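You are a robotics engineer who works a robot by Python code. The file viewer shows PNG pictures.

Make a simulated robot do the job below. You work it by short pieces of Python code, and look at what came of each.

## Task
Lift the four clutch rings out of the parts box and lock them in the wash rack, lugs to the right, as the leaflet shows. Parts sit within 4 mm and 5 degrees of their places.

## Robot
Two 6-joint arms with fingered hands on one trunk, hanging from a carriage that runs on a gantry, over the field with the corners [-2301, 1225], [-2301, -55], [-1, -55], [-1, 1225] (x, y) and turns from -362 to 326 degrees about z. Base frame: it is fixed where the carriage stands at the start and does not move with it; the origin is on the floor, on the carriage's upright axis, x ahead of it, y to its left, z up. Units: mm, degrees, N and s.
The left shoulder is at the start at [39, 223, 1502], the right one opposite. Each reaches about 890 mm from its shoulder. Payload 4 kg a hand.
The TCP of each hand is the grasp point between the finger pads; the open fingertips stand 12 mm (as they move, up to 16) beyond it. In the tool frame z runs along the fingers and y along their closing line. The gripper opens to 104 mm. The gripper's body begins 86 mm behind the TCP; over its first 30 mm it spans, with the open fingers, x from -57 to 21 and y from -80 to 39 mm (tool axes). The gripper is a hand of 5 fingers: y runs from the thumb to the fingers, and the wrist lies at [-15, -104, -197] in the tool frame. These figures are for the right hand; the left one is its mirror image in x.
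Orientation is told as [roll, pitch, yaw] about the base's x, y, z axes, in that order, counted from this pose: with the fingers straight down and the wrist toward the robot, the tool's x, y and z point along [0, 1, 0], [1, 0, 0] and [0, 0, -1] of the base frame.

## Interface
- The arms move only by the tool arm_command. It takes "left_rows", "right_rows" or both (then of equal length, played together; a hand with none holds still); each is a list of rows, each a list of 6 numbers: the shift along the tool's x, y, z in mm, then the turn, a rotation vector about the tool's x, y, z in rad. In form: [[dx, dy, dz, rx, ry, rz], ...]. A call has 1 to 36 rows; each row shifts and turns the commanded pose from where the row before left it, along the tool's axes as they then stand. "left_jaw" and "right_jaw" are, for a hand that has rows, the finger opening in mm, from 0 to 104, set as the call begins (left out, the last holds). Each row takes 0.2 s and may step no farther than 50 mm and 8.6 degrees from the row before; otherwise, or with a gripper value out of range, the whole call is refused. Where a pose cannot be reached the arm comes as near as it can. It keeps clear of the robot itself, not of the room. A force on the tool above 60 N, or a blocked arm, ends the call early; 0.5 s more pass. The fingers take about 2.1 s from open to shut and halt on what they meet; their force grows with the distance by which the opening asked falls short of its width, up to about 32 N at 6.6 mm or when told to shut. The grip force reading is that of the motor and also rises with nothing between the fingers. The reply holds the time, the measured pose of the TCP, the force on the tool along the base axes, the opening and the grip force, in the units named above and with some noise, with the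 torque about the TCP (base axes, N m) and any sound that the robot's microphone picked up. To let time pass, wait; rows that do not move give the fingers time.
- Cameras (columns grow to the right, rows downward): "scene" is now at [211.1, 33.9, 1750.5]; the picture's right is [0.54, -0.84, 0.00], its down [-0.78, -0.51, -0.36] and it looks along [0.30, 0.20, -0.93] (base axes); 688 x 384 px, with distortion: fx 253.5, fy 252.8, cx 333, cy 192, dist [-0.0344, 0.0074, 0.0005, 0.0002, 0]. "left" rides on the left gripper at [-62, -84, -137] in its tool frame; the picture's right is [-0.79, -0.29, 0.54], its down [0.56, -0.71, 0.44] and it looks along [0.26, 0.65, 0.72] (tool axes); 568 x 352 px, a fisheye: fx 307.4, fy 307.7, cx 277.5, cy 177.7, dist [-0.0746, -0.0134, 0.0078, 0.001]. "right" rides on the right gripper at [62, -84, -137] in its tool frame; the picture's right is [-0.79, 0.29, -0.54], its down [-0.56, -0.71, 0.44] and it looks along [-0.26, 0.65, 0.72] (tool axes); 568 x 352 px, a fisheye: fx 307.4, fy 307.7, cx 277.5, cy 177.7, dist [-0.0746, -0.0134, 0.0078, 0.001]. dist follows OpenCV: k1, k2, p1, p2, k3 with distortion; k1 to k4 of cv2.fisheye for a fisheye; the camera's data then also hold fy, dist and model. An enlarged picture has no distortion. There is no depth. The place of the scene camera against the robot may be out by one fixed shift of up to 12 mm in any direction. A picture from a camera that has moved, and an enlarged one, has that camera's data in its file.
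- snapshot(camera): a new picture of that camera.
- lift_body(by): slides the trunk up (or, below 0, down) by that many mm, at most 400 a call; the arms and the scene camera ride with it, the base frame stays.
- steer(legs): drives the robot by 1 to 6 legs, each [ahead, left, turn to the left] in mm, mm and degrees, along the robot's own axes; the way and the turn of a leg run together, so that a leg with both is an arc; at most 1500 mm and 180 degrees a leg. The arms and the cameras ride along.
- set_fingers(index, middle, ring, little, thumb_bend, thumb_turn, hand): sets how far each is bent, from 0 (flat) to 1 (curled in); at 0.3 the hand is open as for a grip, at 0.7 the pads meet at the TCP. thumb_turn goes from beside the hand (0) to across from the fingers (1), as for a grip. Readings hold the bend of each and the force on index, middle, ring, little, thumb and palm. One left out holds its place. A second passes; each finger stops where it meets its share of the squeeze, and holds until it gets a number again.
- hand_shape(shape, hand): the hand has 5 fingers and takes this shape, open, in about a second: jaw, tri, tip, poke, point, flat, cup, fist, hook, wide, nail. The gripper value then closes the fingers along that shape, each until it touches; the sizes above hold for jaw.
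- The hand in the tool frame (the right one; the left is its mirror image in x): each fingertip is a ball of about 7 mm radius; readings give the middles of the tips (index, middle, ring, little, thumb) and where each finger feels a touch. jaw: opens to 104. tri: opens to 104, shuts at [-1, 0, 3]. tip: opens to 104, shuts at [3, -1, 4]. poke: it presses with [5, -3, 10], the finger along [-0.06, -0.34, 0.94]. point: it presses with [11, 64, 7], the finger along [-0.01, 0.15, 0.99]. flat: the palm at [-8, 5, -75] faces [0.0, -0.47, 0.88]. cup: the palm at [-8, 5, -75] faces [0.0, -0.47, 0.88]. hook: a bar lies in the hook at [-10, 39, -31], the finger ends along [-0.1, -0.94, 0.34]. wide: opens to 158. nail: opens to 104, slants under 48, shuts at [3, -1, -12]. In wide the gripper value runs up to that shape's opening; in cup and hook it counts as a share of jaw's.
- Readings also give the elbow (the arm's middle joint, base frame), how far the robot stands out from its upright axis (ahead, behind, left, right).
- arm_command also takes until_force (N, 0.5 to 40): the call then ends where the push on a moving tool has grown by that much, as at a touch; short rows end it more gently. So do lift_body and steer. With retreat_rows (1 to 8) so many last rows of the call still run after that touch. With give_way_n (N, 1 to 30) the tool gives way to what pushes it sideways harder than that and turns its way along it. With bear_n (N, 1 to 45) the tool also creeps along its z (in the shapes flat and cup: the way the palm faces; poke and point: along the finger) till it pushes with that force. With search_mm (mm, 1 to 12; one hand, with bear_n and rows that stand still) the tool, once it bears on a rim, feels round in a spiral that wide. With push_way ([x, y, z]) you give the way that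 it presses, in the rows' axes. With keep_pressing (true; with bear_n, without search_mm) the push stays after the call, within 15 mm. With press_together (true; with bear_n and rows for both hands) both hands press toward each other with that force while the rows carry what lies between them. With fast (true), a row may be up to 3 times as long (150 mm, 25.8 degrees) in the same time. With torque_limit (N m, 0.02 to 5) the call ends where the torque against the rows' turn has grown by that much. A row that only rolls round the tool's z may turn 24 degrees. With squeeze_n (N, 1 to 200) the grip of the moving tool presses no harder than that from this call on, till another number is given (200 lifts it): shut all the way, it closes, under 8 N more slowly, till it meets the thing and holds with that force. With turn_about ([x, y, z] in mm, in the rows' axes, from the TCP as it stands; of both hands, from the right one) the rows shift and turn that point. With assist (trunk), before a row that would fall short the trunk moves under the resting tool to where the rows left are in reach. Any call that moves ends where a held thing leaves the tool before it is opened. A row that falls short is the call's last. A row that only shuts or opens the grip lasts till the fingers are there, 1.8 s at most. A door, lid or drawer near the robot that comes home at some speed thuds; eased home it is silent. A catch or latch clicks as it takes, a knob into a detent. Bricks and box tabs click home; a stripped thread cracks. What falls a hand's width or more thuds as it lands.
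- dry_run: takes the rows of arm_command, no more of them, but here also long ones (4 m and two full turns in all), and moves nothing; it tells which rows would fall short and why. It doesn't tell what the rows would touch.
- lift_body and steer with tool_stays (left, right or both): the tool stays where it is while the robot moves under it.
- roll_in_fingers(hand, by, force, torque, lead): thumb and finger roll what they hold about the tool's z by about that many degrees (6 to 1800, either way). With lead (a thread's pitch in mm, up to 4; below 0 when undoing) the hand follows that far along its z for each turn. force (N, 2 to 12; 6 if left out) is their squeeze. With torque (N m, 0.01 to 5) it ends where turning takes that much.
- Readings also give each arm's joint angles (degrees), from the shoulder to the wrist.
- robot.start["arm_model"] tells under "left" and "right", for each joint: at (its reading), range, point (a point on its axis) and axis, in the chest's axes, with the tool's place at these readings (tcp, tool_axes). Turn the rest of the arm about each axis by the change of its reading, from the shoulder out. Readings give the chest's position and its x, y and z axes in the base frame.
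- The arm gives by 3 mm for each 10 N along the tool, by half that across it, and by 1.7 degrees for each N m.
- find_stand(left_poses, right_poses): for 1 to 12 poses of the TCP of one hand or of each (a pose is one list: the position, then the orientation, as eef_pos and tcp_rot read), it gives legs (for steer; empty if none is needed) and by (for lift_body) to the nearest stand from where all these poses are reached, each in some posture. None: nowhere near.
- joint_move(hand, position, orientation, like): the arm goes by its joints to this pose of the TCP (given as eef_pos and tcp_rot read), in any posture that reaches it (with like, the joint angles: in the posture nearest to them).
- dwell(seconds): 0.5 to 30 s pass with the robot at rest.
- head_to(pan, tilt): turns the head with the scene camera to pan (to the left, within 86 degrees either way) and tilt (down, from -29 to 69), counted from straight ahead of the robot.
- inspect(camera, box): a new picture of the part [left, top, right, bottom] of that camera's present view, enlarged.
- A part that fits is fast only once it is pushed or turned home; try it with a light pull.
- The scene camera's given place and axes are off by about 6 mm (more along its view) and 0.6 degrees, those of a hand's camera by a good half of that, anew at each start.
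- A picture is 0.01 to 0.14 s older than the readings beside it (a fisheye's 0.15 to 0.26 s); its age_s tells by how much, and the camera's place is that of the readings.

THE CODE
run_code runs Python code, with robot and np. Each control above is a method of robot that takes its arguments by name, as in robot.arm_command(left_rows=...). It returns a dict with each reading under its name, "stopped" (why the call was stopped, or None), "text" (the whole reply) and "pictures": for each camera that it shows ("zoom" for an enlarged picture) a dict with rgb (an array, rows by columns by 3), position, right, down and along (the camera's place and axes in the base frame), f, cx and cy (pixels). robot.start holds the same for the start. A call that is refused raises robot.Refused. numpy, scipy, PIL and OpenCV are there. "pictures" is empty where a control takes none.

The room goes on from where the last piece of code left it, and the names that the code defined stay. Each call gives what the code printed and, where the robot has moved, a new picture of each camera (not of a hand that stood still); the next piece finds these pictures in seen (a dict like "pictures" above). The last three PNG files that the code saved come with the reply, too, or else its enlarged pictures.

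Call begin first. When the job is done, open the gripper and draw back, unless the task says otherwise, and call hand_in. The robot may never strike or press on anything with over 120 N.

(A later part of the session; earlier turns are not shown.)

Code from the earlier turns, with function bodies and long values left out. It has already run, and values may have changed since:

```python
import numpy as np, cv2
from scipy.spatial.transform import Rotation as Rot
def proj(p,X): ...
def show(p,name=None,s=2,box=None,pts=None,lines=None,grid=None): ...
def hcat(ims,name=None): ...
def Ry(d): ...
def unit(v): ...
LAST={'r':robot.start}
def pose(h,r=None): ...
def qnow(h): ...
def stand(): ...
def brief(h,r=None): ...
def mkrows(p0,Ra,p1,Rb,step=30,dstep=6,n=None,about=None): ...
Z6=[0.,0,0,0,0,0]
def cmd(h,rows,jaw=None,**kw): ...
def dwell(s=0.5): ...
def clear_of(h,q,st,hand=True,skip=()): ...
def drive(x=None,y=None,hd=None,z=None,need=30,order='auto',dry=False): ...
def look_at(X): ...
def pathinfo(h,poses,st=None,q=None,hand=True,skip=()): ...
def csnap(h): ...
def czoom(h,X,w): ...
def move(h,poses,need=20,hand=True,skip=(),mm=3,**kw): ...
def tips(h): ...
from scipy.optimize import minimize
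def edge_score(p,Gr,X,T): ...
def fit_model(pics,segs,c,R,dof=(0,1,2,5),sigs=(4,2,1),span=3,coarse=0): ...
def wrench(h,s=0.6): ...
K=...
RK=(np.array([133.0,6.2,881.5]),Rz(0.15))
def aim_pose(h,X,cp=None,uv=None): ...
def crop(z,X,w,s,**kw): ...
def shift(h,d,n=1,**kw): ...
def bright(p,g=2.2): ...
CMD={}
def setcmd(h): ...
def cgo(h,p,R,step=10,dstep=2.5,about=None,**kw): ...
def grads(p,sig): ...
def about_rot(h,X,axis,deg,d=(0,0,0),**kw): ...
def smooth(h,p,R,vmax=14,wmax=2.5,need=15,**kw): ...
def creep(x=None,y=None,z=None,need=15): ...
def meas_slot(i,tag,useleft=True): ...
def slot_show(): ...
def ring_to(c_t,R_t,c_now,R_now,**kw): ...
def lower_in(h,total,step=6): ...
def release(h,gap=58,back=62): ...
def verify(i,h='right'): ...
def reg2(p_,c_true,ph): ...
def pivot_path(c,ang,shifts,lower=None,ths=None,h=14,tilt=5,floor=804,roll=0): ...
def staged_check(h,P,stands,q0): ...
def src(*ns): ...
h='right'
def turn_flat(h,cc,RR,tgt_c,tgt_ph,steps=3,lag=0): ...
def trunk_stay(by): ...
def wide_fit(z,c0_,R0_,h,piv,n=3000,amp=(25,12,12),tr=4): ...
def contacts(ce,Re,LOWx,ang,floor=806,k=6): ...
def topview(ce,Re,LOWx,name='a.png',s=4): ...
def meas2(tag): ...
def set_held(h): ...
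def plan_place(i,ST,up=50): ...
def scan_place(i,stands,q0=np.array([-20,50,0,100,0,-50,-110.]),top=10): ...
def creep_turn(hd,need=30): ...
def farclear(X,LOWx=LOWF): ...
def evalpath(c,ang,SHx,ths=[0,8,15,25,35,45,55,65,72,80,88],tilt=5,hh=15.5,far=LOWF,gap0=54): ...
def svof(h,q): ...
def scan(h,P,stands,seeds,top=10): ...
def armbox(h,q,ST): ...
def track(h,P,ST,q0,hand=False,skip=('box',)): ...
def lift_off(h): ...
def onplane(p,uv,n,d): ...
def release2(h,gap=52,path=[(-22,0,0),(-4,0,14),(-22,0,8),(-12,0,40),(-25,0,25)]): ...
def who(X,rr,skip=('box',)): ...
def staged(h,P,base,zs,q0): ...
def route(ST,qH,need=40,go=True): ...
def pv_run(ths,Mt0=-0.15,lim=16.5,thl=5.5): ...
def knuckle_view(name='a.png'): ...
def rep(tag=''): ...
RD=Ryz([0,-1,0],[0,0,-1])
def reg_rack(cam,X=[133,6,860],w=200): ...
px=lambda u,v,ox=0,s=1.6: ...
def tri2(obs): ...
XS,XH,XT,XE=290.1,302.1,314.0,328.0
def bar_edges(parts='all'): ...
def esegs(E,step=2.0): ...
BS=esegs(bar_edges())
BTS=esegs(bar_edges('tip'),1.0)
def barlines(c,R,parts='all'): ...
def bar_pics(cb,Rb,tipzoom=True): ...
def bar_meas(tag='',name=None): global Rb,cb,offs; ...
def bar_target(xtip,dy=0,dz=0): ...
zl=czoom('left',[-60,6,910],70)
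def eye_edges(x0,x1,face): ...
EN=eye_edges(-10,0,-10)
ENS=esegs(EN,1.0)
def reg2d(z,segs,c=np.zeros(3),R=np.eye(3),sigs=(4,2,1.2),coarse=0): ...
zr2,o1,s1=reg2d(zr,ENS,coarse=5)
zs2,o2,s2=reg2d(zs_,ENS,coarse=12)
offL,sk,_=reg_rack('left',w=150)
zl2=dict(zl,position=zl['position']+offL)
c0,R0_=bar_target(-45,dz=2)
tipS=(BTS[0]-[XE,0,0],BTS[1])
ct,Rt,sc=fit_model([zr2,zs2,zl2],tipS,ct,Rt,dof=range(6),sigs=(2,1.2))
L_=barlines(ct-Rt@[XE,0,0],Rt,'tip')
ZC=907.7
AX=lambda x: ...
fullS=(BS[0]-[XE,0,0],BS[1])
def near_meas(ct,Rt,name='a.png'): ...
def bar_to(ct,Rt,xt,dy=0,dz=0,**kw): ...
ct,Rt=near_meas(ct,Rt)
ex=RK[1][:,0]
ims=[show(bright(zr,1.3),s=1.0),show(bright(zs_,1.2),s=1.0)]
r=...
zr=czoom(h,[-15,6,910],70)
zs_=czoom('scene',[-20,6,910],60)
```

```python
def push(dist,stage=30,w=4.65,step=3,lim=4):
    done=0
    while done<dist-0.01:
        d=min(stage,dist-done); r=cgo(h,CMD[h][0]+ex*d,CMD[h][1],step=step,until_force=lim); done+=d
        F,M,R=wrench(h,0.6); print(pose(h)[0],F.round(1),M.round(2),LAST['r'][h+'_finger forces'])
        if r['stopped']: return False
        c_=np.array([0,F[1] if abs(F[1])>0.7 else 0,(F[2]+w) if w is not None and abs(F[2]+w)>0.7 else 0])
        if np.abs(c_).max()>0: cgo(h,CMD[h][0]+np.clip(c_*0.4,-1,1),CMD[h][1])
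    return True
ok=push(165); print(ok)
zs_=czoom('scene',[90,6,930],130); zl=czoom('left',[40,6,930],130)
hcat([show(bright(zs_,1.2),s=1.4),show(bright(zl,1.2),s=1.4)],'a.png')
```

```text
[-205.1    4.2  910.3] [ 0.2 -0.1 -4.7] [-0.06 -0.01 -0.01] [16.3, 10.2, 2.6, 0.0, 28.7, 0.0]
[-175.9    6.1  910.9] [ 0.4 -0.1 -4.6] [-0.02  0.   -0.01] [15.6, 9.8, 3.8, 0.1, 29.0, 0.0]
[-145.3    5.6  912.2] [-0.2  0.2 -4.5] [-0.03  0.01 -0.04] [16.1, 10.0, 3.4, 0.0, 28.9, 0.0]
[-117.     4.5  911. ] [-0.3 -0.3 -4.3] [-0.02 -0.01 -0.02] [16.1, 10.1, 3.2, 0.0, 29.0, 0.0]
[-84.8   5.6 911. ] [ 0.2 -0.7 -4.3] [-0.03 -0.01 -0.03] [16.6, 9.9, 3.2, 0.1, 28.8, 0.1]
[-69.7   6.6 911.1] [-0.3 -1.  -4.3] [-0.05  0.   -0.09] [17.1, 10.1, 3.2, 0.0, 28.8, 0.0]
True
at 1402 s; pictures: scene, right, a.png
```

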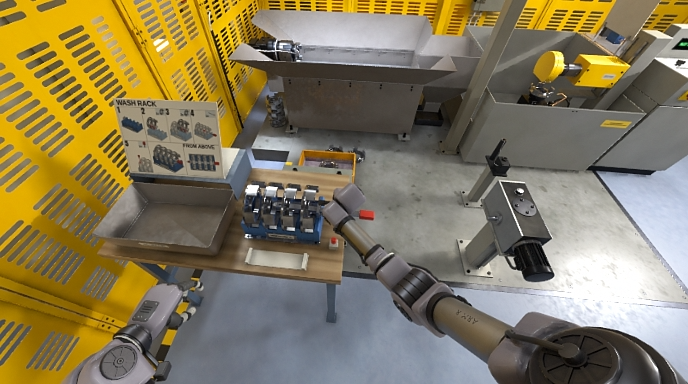

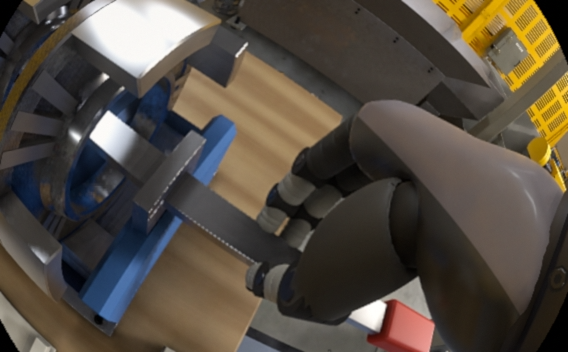

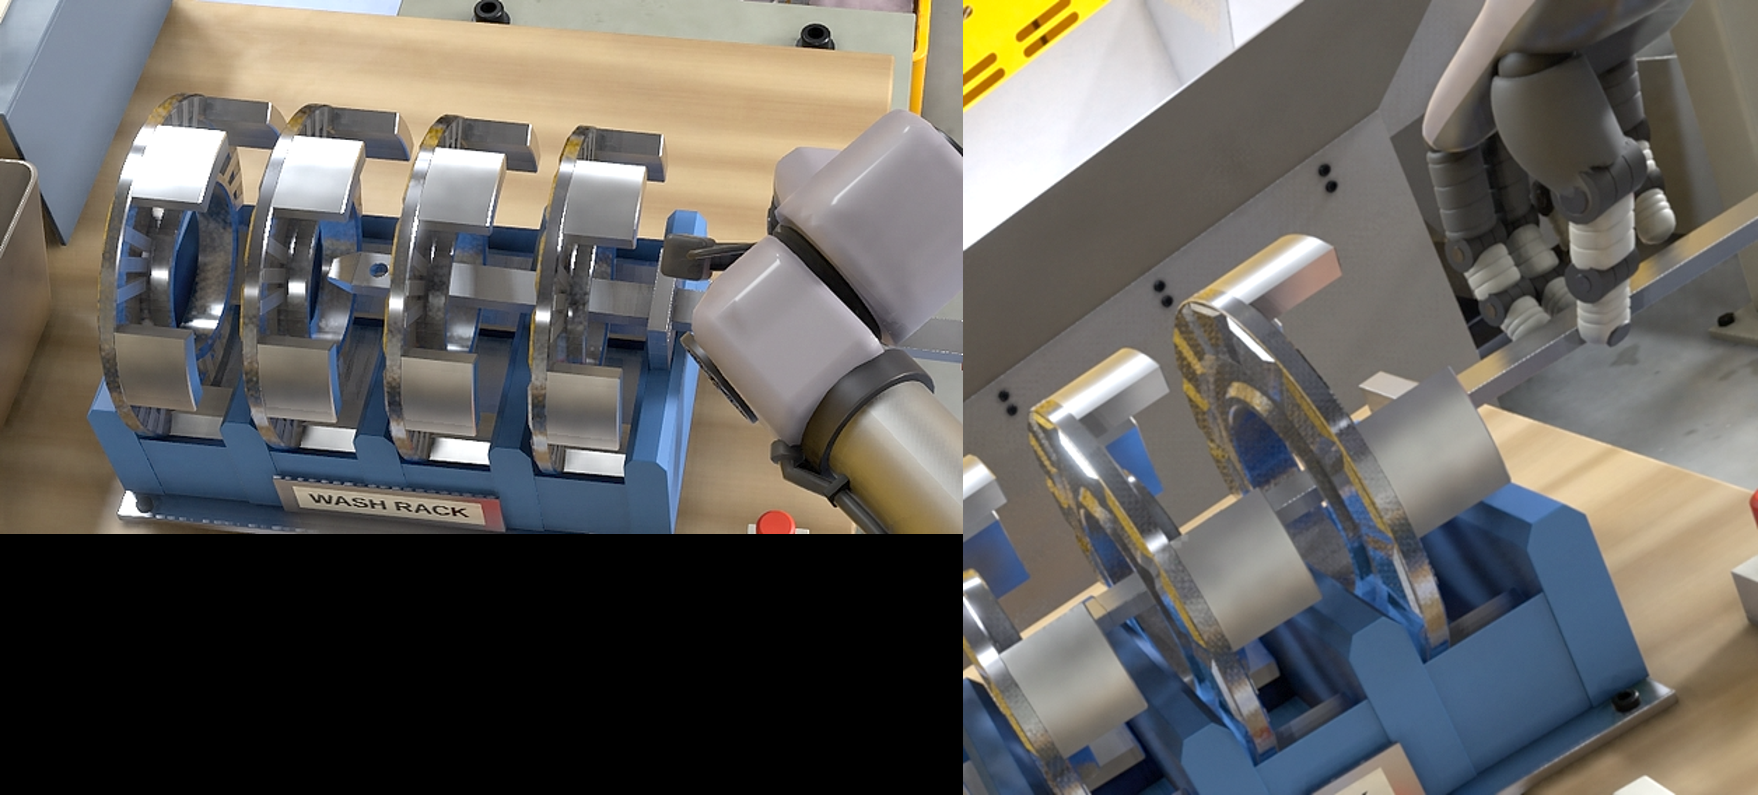

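```python
cgo(h,CMD[h][0]+[0,-0.8,0],CMD[h][1])
ok=push(30,stage=15,step=2); print(ok, np.array(tips(h)).round(0))
for k in range(14):
    r=about_rot(h,AX(-5),[0,1,0],-1.0)
    F,M,R=wrench(h,0.5); print(k+1,pose(h)[0],F.round(1),M.round(2),LAST['r'][h+'_finger forces'])
    if r['stopped'] or F[2]>-1.0: break
zs_=czoom('scene',[90,6,930],130); zl=czoom('left',[40,6,930],130)
hcat([show(bright(zs_,1.2),s=1.4),show(bright(zl,1.2),s=1.4)],'a.png')
```

```text
[-54.9   4.2 911.3] [-0.2  0.6 -4.2] [-0.01  0.    0.06] [15.3, 10.3, 3.4, 0.0, 29.2, 0.1]
[-39.    3.2 911.6] [ 0.2  0.3 -4.1] [-0.02 -0.03  0.03] [15.6, 10.1, 2.7, 0.0, 28.7, 0.0]
True [[-31. -11. 909.]
 [-48. -12. 907.]
 [-65. -11. 907.]
 [-84. -12. 917.]
 [-40.  20. 909.]]
1 [-39.1   4.6 909.8] [-0.2 -0.  -3.7] [ 0.02  0.04 -0.03] [16.0, 10.1, 2.6, 0.1, 28.6, 0.1]
2 [-38.3   4.  910. ] [-0.6  1.  -4.2] [-0.09 -0.02  0.01] [15.6, 10.2, 2.7, 0.0, 29.5, 0.1]
3 [-38.7   3.4 909. ] [-0.3  1.1 -3. ] [-0.05  0.    0.02] [15.2, 10.2, 3.5, 0.0, 30.0, 0.1]
4 [-38.9   3.5 908.8] [ 1.4  0.4 -2.9] [-0.08  0.03  0.01] [15.3, 10.5, 2.8, 0.0, 29.7, 0.0]
5 [-39.1   3.8 908.6] [ 1.7 -0.2 -3. ] [-0.09  0.    0.  ] [15.8, 10.3, 3.6, 0.1, 29.2, 0.0]
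6 [-39.6   3.6 908.3] [-0.7  0.9 -3.5] [-0.09 -0.01 -0.02] [15.2, 10.5, 2.7, 0.0, 29.3, 0.1]
7 [-39.9   3.7 907.9] [ 1.8  0.6 -1.3] [-0.12  0.03  0.  ] [15.3, 10.5, 3.1, 0.1, 29.4, 0.0]
8 [-39.9   4.7 907.6] [0.1 2.2 0.1] [-0.09  0.01  0.02] [15.0, 10.4, 3.1, 0.1, 30.6, 0.1]
at 1419 s; pictures: scene, right, a.png
```

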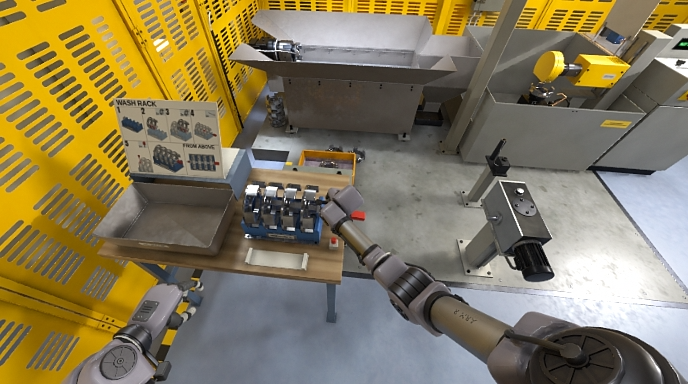

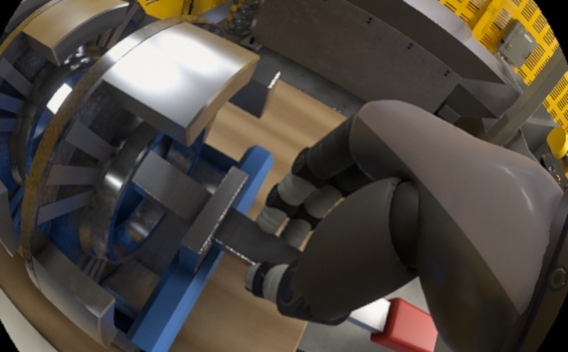

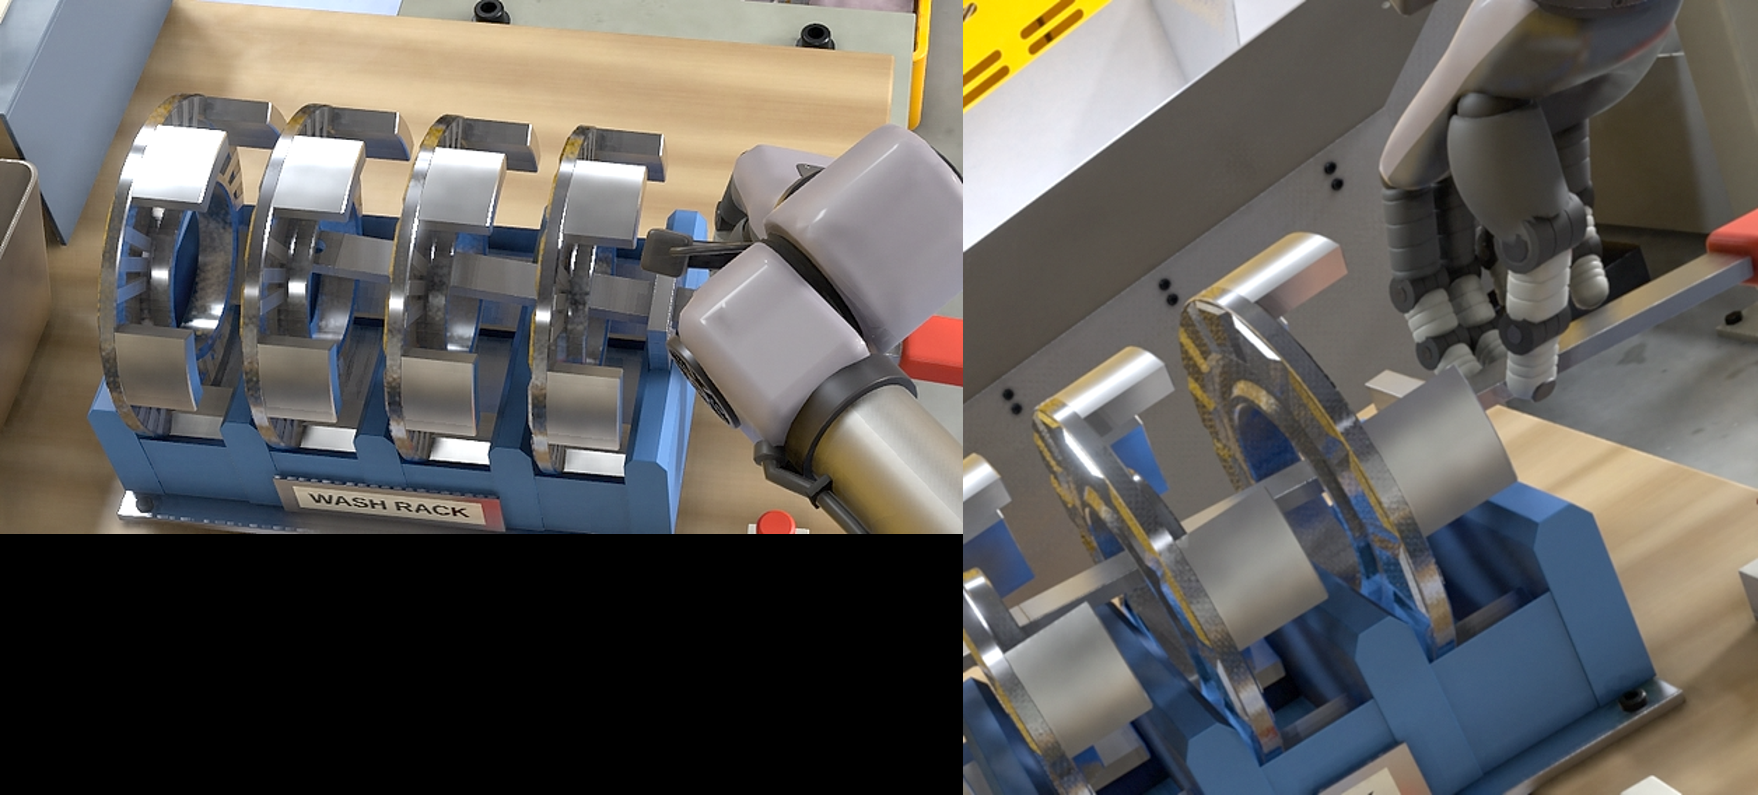

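```python
cgo(h,CMD[h][0]+[0,0.7,0],CMD[h][1]); cmd(h,[Z6]*4,jaw=24); rep('loose'); cmd(h,[Z6]*5,jaw=52); rep('open')
r=cgo(h,CMD[h][0]+[-12,0,45],CMD[h][1],step=5,until_force=3); print(r['stopped']); dwell(1.0)
cbj=AX(-5)+Ry(-8)@[-121,0,0]; Rbj=Ry(-8)
def rear_meas(cb,Rb,name='a.png',cams=('right','scene')):
    pics=[]
    for cam in cams:
        if cam=='scene':
            ze=czoom('scene',[-10,6,910],50); _,o,s_=reg2d(ze,ENS,coarse=4); z=czoom('scene',[-70,6,905],80)
        elif cam=='right':
            ze=czoom('right',[-10,6,910],160); _,o,s_=reg2d(ze,ENS,coarse=3); z=czoom('right',[-60,6,905],300)
        else:
            o,s_,_=reg_rack('left',w=150); z=czoom('left',[-60,6,905],90)
        pics.append(dict(z,position=z['position']+o)); print(cam,o.round(1),round(s_,2),end=' | ')
    M,T=BS; xe=(AX(-10)-cb)@Rb[:,0]; m=M[:,0]<xe
    cb,Rb,sc=fit_model(pics,(M[m],T[m]),cb,Rb,dof=range(6),sigs=(5,2.5,1.3),coarse=4)
    at=cb+Rb[:,0]*(-5-cb[0])/Rb[0,0]; print('\njunction',cb.round(1),'rot',np.degrees(Rot.from_matrix(Rb@RK[1].T).as_rotvec()).round(1),'at eye',(at-AX(-5)).round(1),'tip',(cb+Rb@[XE,0,0]).round(1),round(sc,2))
    hcat([show(bright(p_,1.2),s=1.0,lines=barlines(cb,Rb)) for p_ in pics],name); return cb,Rb
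cb,Rb=rear_meas(cbj,Rbj,cams=('right','left'))
```

```text
loose [-40.    5.1 907.9] [-0.1  0.3  0.2] [-0.02 -0.01 -0.01] [0.0, 0.0, 0.0, 0.0, 0.0, 0.0] None
open [-40.    5.1 907.9] [-0.  -0.2  0. ] [ 0.02 -0.01  0.02] [0.0, 0.1, 0.1, 0.0, 0.0, 0.0] None
None
right [-0.7  0.6 -0.3] 0.98 | left [-1.3 -0.5 -0.2] 0.63 | 
junction [-126.8    4.6  893.2] rot [-3.  -7.3  0.5] at eye [0.  0.5 1.1] tip [198.5   9.4 934.8] 0.92
at 1429 s; pictures: scene, right, a.png
```

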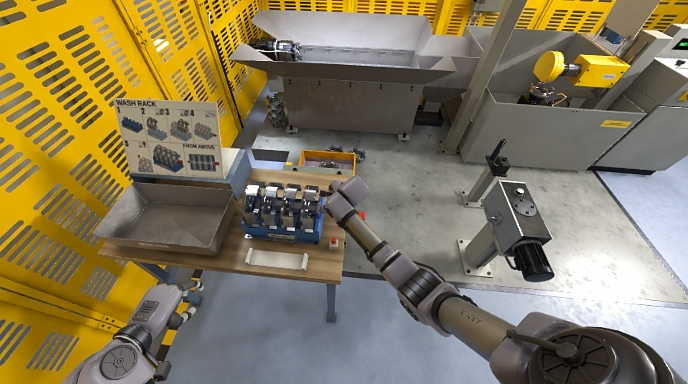

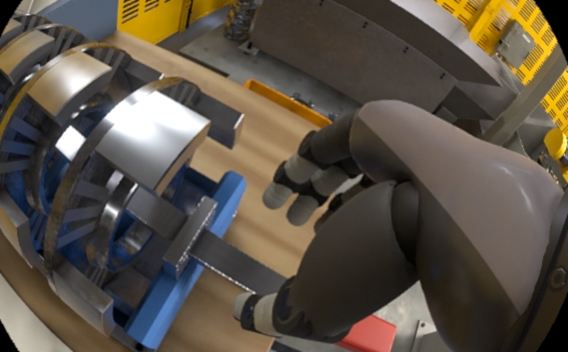

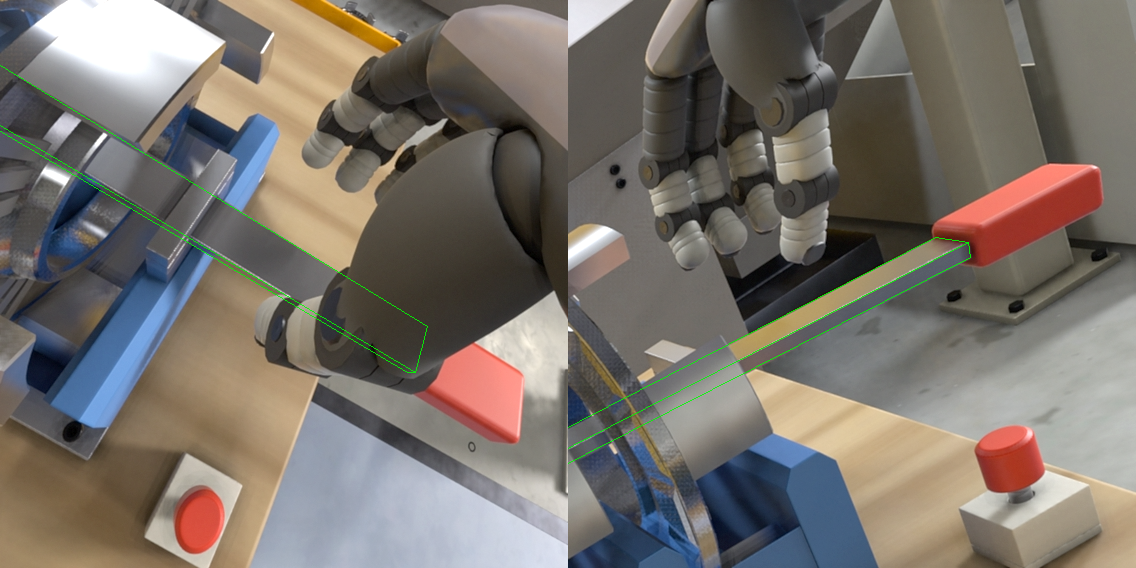

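```python
smooth(h,np.array([-150,6,1010.]),Ry(-12)@RD,need=10)
s=stand(); drive(s[0],s[1],s[2],1540); drive(s[0],s[1],-60,1540); drive(-10,700,-60,1540)
print(pose(h)[0],pose('left')[0],qnow('left'))
move(h,[(np.array([-153,5,1120.]),Ry(-12)@RD)],need=30)
print([round(clear_of('left',qnow('left'),stand()[:3]+(z,))) for z in [1540,1480,1420]])
def aim_try(hh,X,cps,need=50,st=None):
    out=[]
    for cp in cps:
        for uv in [(408,130),(360,80),(450,150)]:
            pr,Rr_=aim_pose(hh,X,cp,uv); inf=pathinfo(hh,[(pr,Rr_)],st=st)
            print(cp,uv,pr.round(0),inf)
aim_try('left',[262,6,908],[(266,380,980),(266,450,1000)],st=stand()[:3]+(1420,))
```

```text
path {'q': array([ 12.1,  28.8,   0. ,  91.5,   6.7, -71.6,  55.8]), 'mm': 42, 'cl': 54, 'sv': 99}
drive clearance 126
stand [-240.4   740.3   -40.06 1540.6 ]
drive clearance 187
stand [-240.9   740.2   -60.18 1540.6 ]
drive clearance 196
stand [  -8.2  700.1  -60.2 1539.7]
[-173.9  -18.2 1130.5] [ 323.6  224.1 1184.2] [ 19.9 -11.6   0.  100.1  34.4 -79.2 -43.1]
path {'q': array([  6.8,  32.7,   0. ,  96.6,  21.1, -65.5,  38.8]), 'mm': 46, 'cl': 184, 'sv': 94}
right t=1440 stop: None pos [-154.9    4.8 1119.4] rot [ 12.2  -0.1 -90. ] F [-0.7  0.5 -1. ] M [0.04 0.   0.01] gap 50.5 grip 0.0 ff [0.1 0.  0.  0.  0.  0. ] q [  6.7  32.7   0.   96.3  21.  -65.1  38.9]
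   > right joints allow a turn about the tool's z of: [140.0, -110.0]
[211, 160, 116]
(266, 380, 980) (408, 130) [358. 231. 950.] {'q': array([  2.1, -13.3,   0. ,  90.7,  47.4, -22.8, -66.4]), 'mm': 9, 'cl': 40, 'sv': 42}
(266, 380, 980) (360, 80) [353. 240. 912.] {'q': array([  4.3, -15.4,   0. ,  86.4,  24.9, -29.6, -47.5]), 'mm': 8, 'cl': 0, 'sv': 58}
(266, 380, 980) (450, 150) [369. 235. 973.] {'q': array([ -0. , -11.1,   0. ,  93.5,  66.3, -16.8, -82.1]), 'mm': 10, 'cl': 49, 'sv': 28}
(266, 450, 1000) (408, 130) [358. 301. 968.] {'q': array([ -8.5, -11.2,   0. , 105.7,  43.9, -27.7, -60.7]), 'mm': 11, 'cl': 89, 'sv': 52}
(266, 450, 1000) (360, 80) [354. 311. 931.] {'q': array([ -6.3, -13.4,   0. , 102.5,  25.5, -36.4, -46.3]), 'mm': 10, 'cl': 61, 'sv': 71}
(266, 450, 1000) (450, 150) [369. 305. 992.] {'q': array([-10.6,  -9.4,   0. , 107.9,  57.9, -20.1, -71.8]), 'mm': 12, 'cl': 114, 'sv': 36}
at 1440 s; pictures: scene, right, left
```

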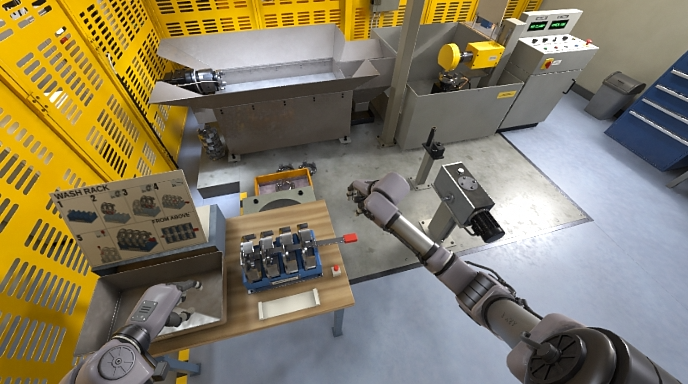

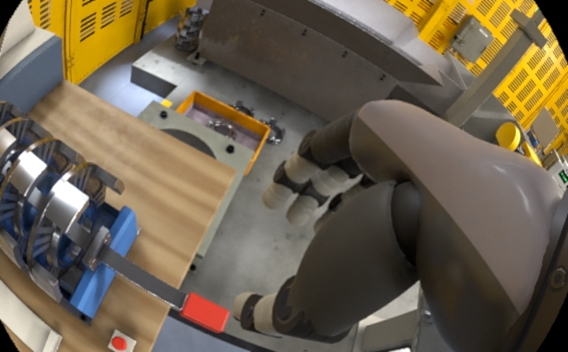

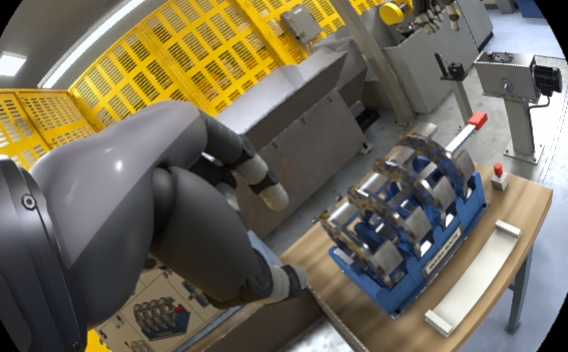

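```python
creep(z=1420,need=30)
for cp in [(266,430,1000),(275,460,1010),(290,470,1020)]:
    pr,Rr_=aim_pose('left',[262,6,908],cp,(408,130)); rows=mkrows(*pose('left'),pr,Rr_,30,6)
    txt=robot.dry_run(left_rows=rows[:36])['text']; print(cp,len(rows),txt[:200])
    if 'every row is in reach' in txt:
        move('left',[(pr,Rr_)],need=50); break
look_at([200,6,910]); dwell(0.7)
cb,Rb=rear_meas(cb,Rb,'a.png',cams=('right','left'))
zl=czoom('left',[240,6,915],70); zs_=czoom('scene',[230,6,915],60)
hcat([show(bright(zl,1.3),s=1.4),show(bright(zs_,1.3),s=1.4)],'b.png')
```

```text
drive clearance 116
creep None [  -8.5  700.2  -60.2 1419.3] 1447.5
(266, 430, 1000) 7 left hand would fall short: row 1, 2, 3, 4, 5, 6, 7 (row 1: the arm would meet the robot's body; short by 13.0 mm and 4.0 degrees; another posture of the arm reaches the last pose; with assist the rob
(275, 460, 1010) 6 left hand would fall short: row 1, 2, 3 (row 1: the arm would meet the robot's body; short by 16.0 mm and 4.0 degrees; another posture of the arm reaches the last pose; with assist the robot looks for
(290, 470, 1020) 6 every row is in reach
left fingertips at the last pose, as now bent (base frame): [[367.0, 297.0, 995.0], [377.0, 354.0, 1015.0], [392.0, 363.0, 1020.0], [407.0, 372.0, 1024.0], [374.0, 337.0, 961.0]]
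path {'q': array([ -8.9,  -6.6,   0. , 110.1,  42.5, -33. , -54. ]), 'mm': 12, 'cl': 107, 'sv': 60}
left t=1449 stop: None pos [374.7 318.5 982.6] rot [  6.2 -41.9 -88. ] F [-0.9 -0.5 -0.2] M [0.03 0.   0.01] gap 38.5 grip 0.1 ff [0. 0. 0. 0. 0. 0.] q [ -8.8  -6.2   0.  109.8  43.3 -32.8 -54.2]
   > left joints allow a turn about the tool's z of: [130.0, -10.0]
right [-1.   0.1 -0.5] 1.01 | left [-0.9  1.   1.7] 0.59 | 
junction [-127.1    5.9  897.5] rot [ 1.9  3.9 -3.4] at eye [  0.   -6.9 -18.6] tip [199.6 -12.6 874.9] 0.86
at 1451 s; pictures: scene, right, left, a.png, b.png
```

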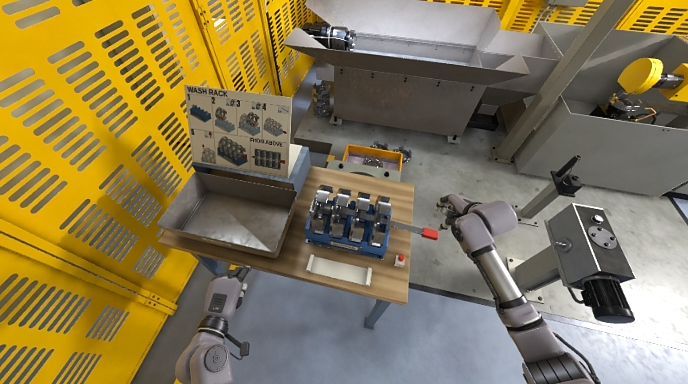

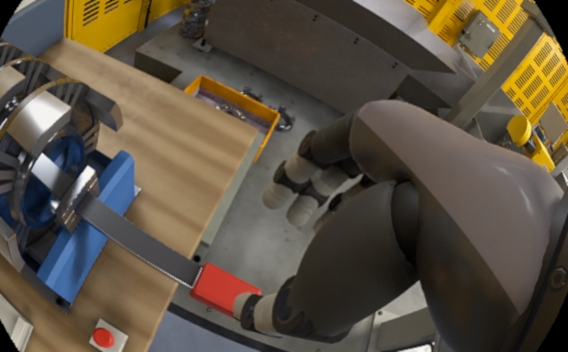

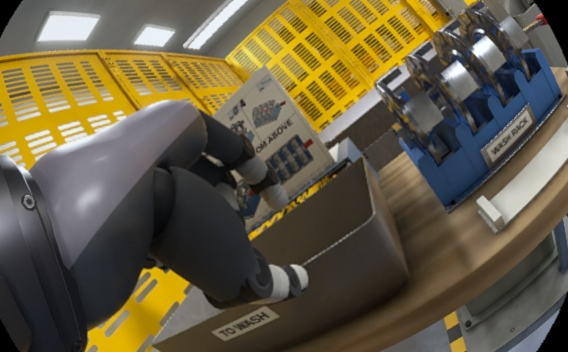

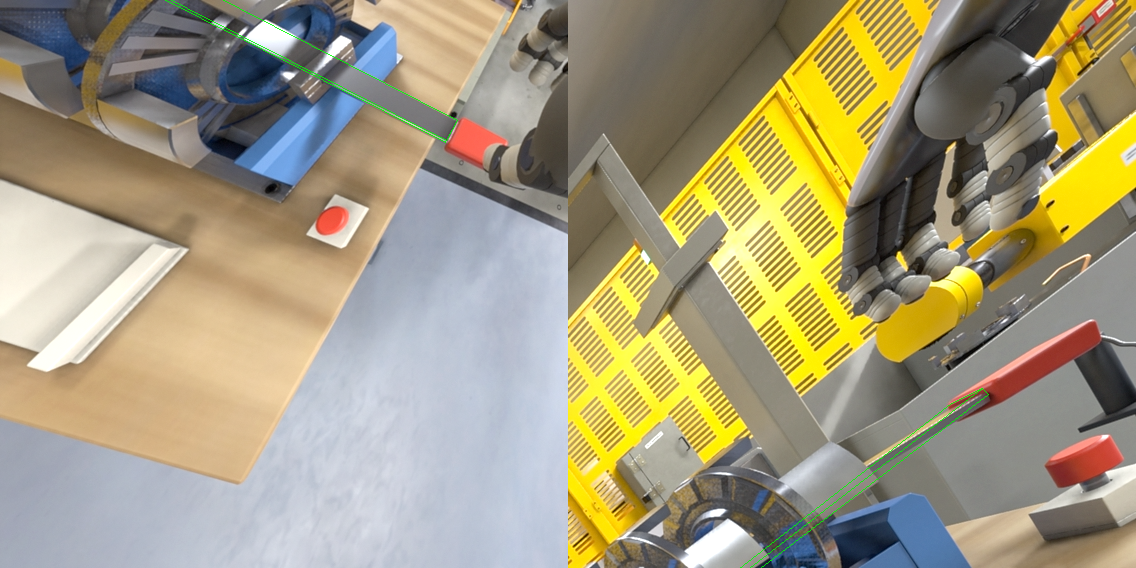

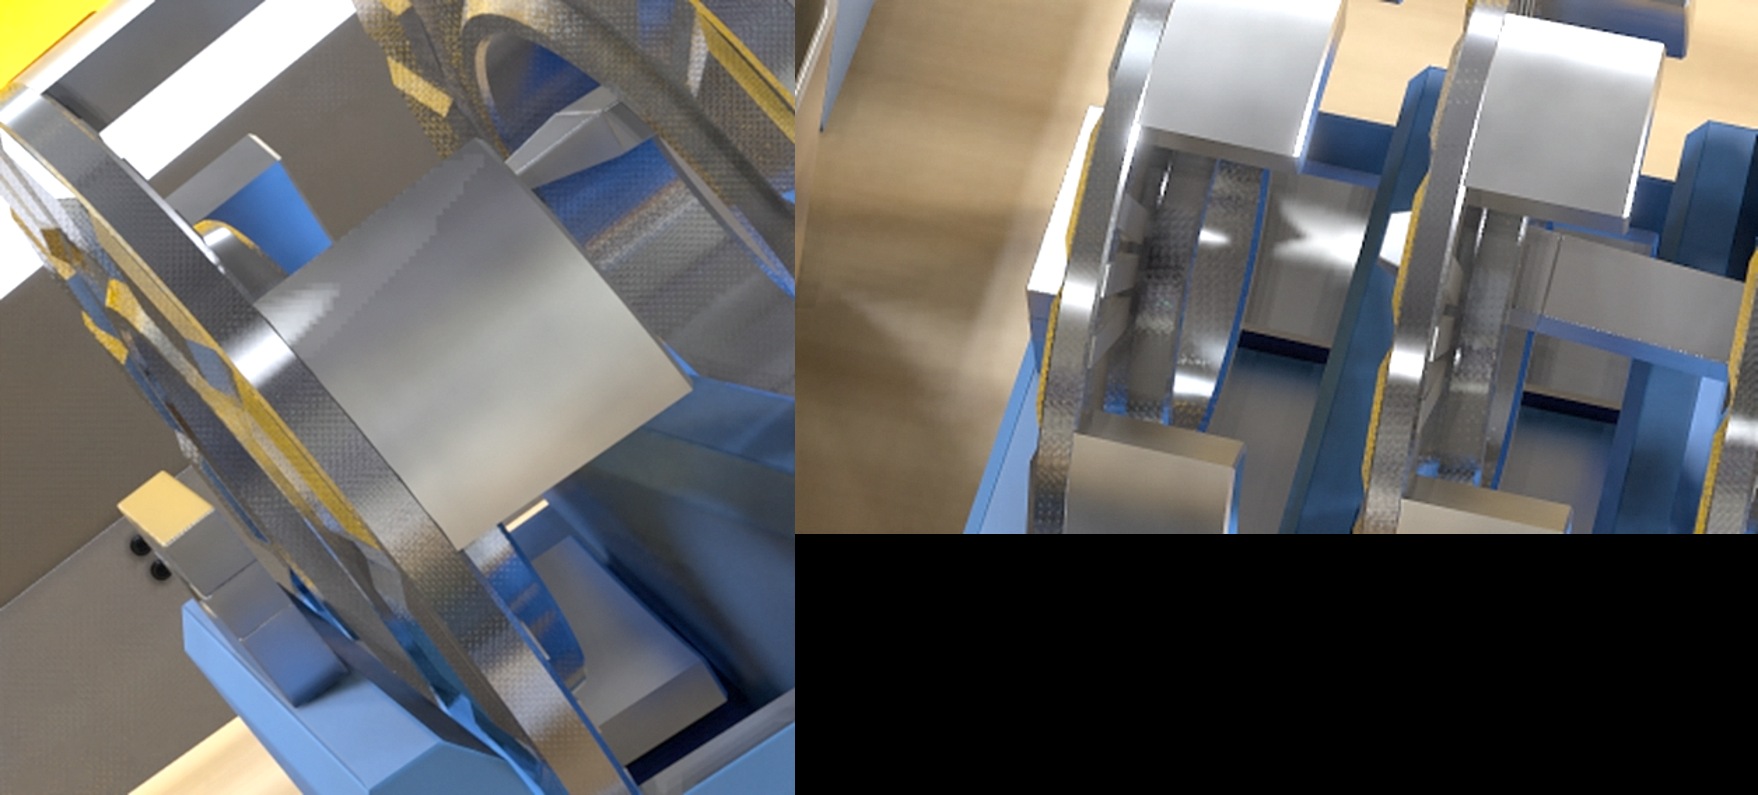

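```python
import inspect
cb=np.array([-126.8,4.6,893.2]); Rb=Ry(-7.3)
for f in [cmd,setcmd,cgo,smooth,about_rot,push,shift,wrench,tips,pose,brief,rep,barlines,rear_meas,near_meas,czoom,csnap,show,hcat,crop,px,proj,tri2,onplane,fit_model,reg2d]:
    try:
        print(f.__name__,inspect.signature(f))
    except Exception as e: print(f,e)
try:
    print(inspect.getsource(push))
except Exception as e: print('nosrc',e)
r=robot.dwell(seconds=0.6)
print(r['text'])
```

```text
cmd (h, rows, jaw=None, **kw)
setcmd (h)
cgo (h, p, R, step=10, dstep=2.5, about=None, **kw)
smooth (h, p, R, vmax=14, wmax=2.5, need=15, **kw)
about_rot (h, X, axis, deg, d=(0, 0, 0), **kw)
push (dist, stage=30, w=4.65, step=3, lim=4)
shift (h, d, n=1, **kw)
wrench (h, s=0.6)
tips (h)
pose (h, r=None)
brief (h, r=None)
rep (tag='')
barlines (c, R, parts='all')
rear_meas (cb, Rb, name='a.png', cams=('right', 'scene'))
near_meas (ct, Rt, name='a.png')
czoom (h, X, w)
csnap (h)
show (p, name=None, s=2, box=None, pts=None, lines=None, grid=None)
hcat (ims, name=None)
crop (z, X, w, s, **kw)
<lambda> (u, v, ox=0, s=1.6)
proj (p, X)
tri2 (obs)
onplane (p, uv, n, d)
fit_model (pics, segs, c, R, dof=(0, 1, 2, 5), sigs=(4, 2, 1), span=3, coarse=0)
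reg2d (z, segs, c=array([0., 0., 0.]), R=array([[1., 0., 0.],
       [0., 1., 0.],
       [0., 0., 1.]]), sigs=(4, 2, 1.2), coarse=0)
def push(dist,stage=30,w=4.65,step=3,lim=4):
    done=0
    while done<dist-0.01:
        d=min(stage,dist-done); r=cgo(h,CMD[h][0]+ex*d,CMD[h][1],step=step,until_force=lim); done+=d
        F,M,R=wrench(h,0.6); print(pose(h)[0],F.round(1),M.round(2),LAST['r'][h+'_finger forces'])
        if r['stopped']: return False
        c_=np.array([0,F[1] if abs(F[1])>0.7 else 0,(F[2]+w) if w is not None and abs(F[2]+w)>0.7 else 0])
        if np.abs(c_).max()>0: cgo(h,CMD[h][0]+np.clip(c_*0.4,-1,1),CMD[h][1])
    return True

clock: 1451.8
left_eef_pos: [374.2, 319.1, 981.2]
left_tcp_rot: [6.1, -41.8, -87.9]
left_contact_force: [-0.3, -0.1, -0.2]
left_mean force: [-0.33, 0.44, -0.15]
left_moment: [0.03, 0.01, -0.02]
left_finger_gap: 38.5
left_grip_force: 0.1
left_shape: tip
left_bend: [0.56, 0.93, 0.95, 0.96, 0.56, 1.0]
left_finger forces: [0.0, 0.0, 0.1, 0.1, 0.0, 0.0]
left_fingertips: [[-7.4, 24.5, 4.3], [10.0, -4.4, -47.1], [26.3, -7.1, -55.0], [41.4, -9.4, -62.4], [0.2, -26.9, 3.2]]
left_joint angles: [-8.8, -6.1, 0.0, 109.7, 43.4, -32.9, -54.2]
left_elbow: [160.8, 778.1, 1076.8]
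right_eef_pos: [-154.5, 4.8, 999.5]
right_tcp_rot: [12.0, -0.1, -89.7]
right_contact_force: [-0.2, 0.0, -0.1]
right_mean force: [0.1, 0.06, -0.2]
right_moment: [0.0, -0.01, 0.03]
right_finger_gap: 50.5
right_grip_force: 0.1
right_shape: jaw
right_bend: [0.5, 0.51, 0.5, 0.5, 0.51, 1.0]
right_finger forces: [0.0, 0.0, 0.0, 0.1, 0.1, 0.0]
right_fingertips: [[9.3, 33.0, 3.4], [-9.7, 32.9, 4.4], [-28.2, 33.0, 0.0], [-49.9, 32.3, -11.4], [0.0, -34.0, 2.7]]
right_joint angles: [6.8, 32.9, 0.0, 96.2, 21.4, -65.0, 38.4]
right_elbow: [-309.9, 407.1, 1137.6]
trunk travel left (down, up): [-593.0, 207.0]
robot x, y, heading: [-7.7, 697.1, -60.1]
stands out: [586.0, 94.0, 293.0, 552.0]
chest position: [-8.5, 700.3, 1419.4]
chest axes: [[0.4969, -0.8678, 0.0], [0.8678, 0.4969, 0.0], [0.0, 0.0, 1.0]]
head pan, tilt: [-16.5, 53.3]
at 1452 s; pictures: scene
```

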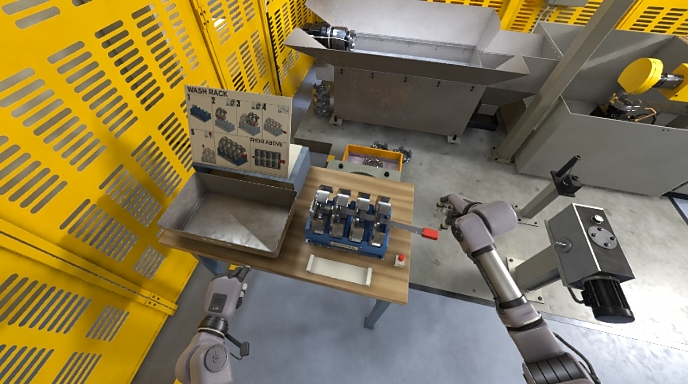

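```python
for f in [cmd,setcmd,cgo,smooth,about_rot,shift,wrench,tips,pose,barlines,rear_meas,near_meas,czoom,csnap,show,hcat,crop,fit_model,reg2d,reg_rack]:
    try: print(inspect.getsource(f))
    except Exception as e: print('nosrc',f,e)
print(RD, AX(-5), ex)
```

```text
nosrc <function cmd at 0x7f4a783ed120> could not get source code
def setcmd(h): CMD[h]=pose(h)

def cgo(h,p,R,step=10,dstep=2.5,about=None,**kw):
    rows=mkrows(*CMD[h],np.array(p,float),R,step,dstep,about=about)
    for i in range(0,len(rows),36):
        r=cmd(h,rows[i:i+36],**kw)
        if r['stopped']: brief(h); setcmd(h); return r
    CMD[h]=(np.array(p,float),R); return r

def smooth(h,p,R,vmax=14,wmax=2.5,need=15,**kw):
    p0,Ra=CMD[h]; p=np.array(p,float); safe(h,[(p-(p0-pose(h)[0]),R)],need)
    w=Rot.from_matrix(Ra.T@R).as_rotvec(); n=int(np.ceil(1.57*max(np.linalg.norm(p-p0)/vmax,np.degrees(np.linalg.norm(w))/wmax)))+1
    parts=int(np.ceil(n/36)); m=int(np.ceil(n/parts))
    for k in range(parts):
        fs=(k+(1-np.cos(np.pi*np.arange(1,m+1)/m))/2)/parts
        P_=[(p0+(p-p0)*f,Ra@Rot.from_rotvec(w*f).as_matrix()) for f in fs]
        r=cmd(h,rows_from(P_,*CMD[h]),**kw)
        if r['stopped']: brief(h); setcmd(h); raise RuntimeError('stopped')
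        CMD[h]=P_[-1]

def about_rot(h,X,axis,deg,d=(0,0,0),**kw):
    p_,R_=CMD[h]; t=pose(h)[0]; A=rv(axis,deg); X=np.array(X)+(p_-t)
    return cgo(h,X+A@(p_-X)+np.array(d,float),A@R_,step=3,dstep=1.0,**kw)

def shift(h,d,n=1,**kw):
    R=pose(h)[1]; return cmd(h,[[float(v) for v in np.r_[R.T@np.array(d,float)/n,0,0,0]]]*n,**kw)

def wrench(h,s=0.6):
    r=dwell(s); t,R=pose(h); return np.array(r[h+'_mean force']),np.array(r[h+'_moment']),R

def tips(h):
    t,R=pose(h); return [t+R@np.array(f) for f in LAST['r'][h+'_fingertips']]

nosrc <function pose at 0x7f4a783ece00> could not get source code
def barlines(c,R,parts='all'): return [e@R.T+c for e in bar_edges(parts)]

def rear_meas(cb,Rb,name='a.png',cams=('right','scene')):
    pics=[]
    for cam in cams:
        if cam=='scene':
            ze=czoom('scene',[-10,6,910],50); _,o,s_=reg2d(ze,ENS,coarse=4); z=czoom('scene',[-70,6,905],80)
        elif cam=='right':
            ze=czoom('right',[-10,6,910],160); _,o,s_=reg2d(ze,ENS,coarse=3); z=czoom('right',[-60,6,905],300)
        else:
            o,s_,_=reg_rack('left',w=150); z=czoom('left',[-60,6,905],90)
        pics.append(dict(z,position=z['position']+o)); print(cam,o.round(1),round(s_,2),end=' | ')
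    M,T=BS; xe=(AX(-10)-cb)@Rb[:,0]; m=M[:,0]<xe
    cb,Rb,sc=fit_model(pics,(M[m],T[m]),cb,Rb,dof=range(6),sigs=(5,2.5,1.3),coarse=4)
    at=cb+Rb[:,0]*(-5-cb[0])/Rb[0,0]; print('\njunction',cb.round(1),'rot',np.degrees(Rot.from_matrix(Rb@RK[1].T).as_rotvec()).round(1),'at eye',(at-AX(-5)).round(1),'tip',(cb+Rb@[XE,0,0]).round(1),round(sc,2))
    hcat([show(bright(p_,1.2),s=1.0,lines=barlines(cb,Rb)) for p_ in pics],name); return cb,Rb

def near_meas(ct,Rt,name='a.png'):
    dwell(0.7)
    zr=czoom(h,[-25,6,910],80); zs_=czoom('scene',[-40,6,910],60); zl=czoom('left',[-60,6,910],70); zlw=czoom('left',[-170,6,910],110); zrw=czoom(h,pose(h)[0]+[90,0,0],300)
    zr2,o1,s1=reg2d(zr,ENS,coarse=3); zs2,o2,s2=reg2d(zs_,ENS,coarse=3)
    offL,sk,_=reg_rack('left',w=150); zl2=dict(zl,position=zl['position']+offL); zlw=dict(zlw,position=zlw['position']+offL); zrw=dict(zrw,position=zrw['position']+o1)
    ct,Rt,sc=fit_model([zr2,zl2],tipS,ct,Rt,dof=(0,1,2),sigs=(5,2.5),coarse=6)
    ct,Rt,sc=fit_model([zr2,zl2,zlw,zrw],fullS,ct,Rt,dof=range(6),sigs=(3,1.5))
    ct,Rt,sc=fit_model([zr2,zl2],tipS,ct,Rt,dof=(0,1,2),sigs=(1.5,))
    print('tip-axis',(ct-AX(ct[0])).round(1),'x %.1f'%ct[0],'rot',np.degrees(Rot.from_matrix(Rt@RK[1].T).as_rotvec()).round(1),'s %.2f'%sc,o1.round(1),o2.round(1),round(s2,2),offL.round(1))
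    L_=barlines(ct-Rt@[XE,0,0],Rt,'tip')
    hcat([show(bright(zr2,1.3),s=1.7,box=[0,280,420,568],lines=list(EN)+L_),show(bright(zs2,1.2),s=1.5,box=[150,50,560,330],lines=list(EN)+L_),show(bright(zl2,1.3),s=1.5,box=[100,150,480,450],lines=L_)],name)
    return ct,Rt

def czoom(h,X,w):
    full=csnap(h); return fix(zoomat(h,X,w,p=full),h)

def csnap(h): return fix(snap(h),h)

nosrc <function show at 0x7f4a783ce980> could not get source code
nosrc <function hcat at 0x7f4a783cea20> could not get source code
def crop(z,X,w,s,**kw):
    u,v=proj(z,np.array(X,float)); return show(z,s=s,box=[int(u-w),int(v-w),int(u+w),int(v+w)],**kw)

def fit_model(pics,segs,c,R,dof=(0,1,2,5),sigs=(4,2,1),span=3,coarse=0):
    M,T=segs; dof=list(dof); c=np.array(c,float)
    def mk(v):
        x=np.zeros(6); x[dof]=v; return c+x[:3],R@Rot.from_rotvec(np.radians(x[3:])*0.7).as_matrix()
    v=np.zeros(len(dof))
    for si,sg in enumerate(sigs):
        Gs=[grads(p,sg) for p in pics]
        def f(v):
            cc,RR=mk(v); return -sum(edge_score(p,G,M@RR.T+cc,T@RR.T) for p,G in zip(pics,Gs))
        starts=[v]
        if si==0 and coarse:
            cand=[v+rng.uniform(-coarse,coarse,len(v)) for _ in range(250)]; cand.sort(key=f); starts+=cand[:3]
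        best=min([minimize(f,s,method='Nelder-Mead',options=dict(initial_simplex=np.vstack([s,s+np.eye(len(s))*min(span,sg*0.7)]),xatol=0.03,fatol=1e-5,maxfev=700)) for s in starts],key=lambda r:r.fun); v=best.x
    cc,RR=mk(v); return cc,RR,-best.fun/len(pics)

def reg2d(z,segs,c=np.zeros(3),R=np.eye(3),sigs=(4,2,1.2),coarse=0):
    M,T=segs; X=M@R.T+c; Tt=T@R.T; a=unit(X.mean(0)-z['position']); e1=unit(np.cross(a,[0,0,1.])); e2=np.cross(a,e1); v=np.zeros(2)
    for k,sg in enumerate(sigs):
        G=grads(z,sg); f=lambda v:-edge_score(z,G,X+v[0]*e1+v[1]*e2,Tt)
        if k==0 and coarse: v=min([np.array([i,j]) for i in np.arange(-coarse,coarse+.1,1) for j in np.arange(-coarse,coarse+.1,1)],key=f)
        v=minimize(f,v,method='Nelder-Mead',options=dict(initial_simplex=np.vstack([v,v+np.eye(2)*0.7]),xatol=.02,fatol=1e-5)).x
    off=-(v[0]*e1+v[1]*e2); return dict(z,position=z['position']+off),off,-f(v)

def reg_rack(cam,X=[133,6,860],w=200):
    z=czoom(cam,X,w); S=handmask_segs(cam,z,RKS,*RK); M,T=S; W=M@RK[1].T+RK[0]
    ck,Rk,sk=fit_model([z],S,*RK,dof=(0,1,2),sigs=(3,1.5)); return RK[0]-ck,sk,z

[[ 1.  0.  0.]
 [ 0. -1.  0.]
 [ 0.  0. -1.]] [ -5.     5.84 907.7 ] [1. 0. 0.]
at 1452 s; pictures: none, as the robot has not moved
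```

```python
zr=csnap('right'); zs=czoom('scene',[-100,6,900],70); zr2=czoom('right',[-130,5,895],300)
print(zr['position'].round(0))
hcat([show(bright(zr2,1.1),s=1.4,lines=barlines(cb,Rb)),show(bright(zs,1.1),s=1.4,lines=barlines(cb,Rb))],'a.png')
hcat([show(zr,s=2,lines=barlines(cb,Rb))],'b.png')
```

```text
[-124.   81. 1141.]
at 1452 s; pictures: a.png, b.png
```

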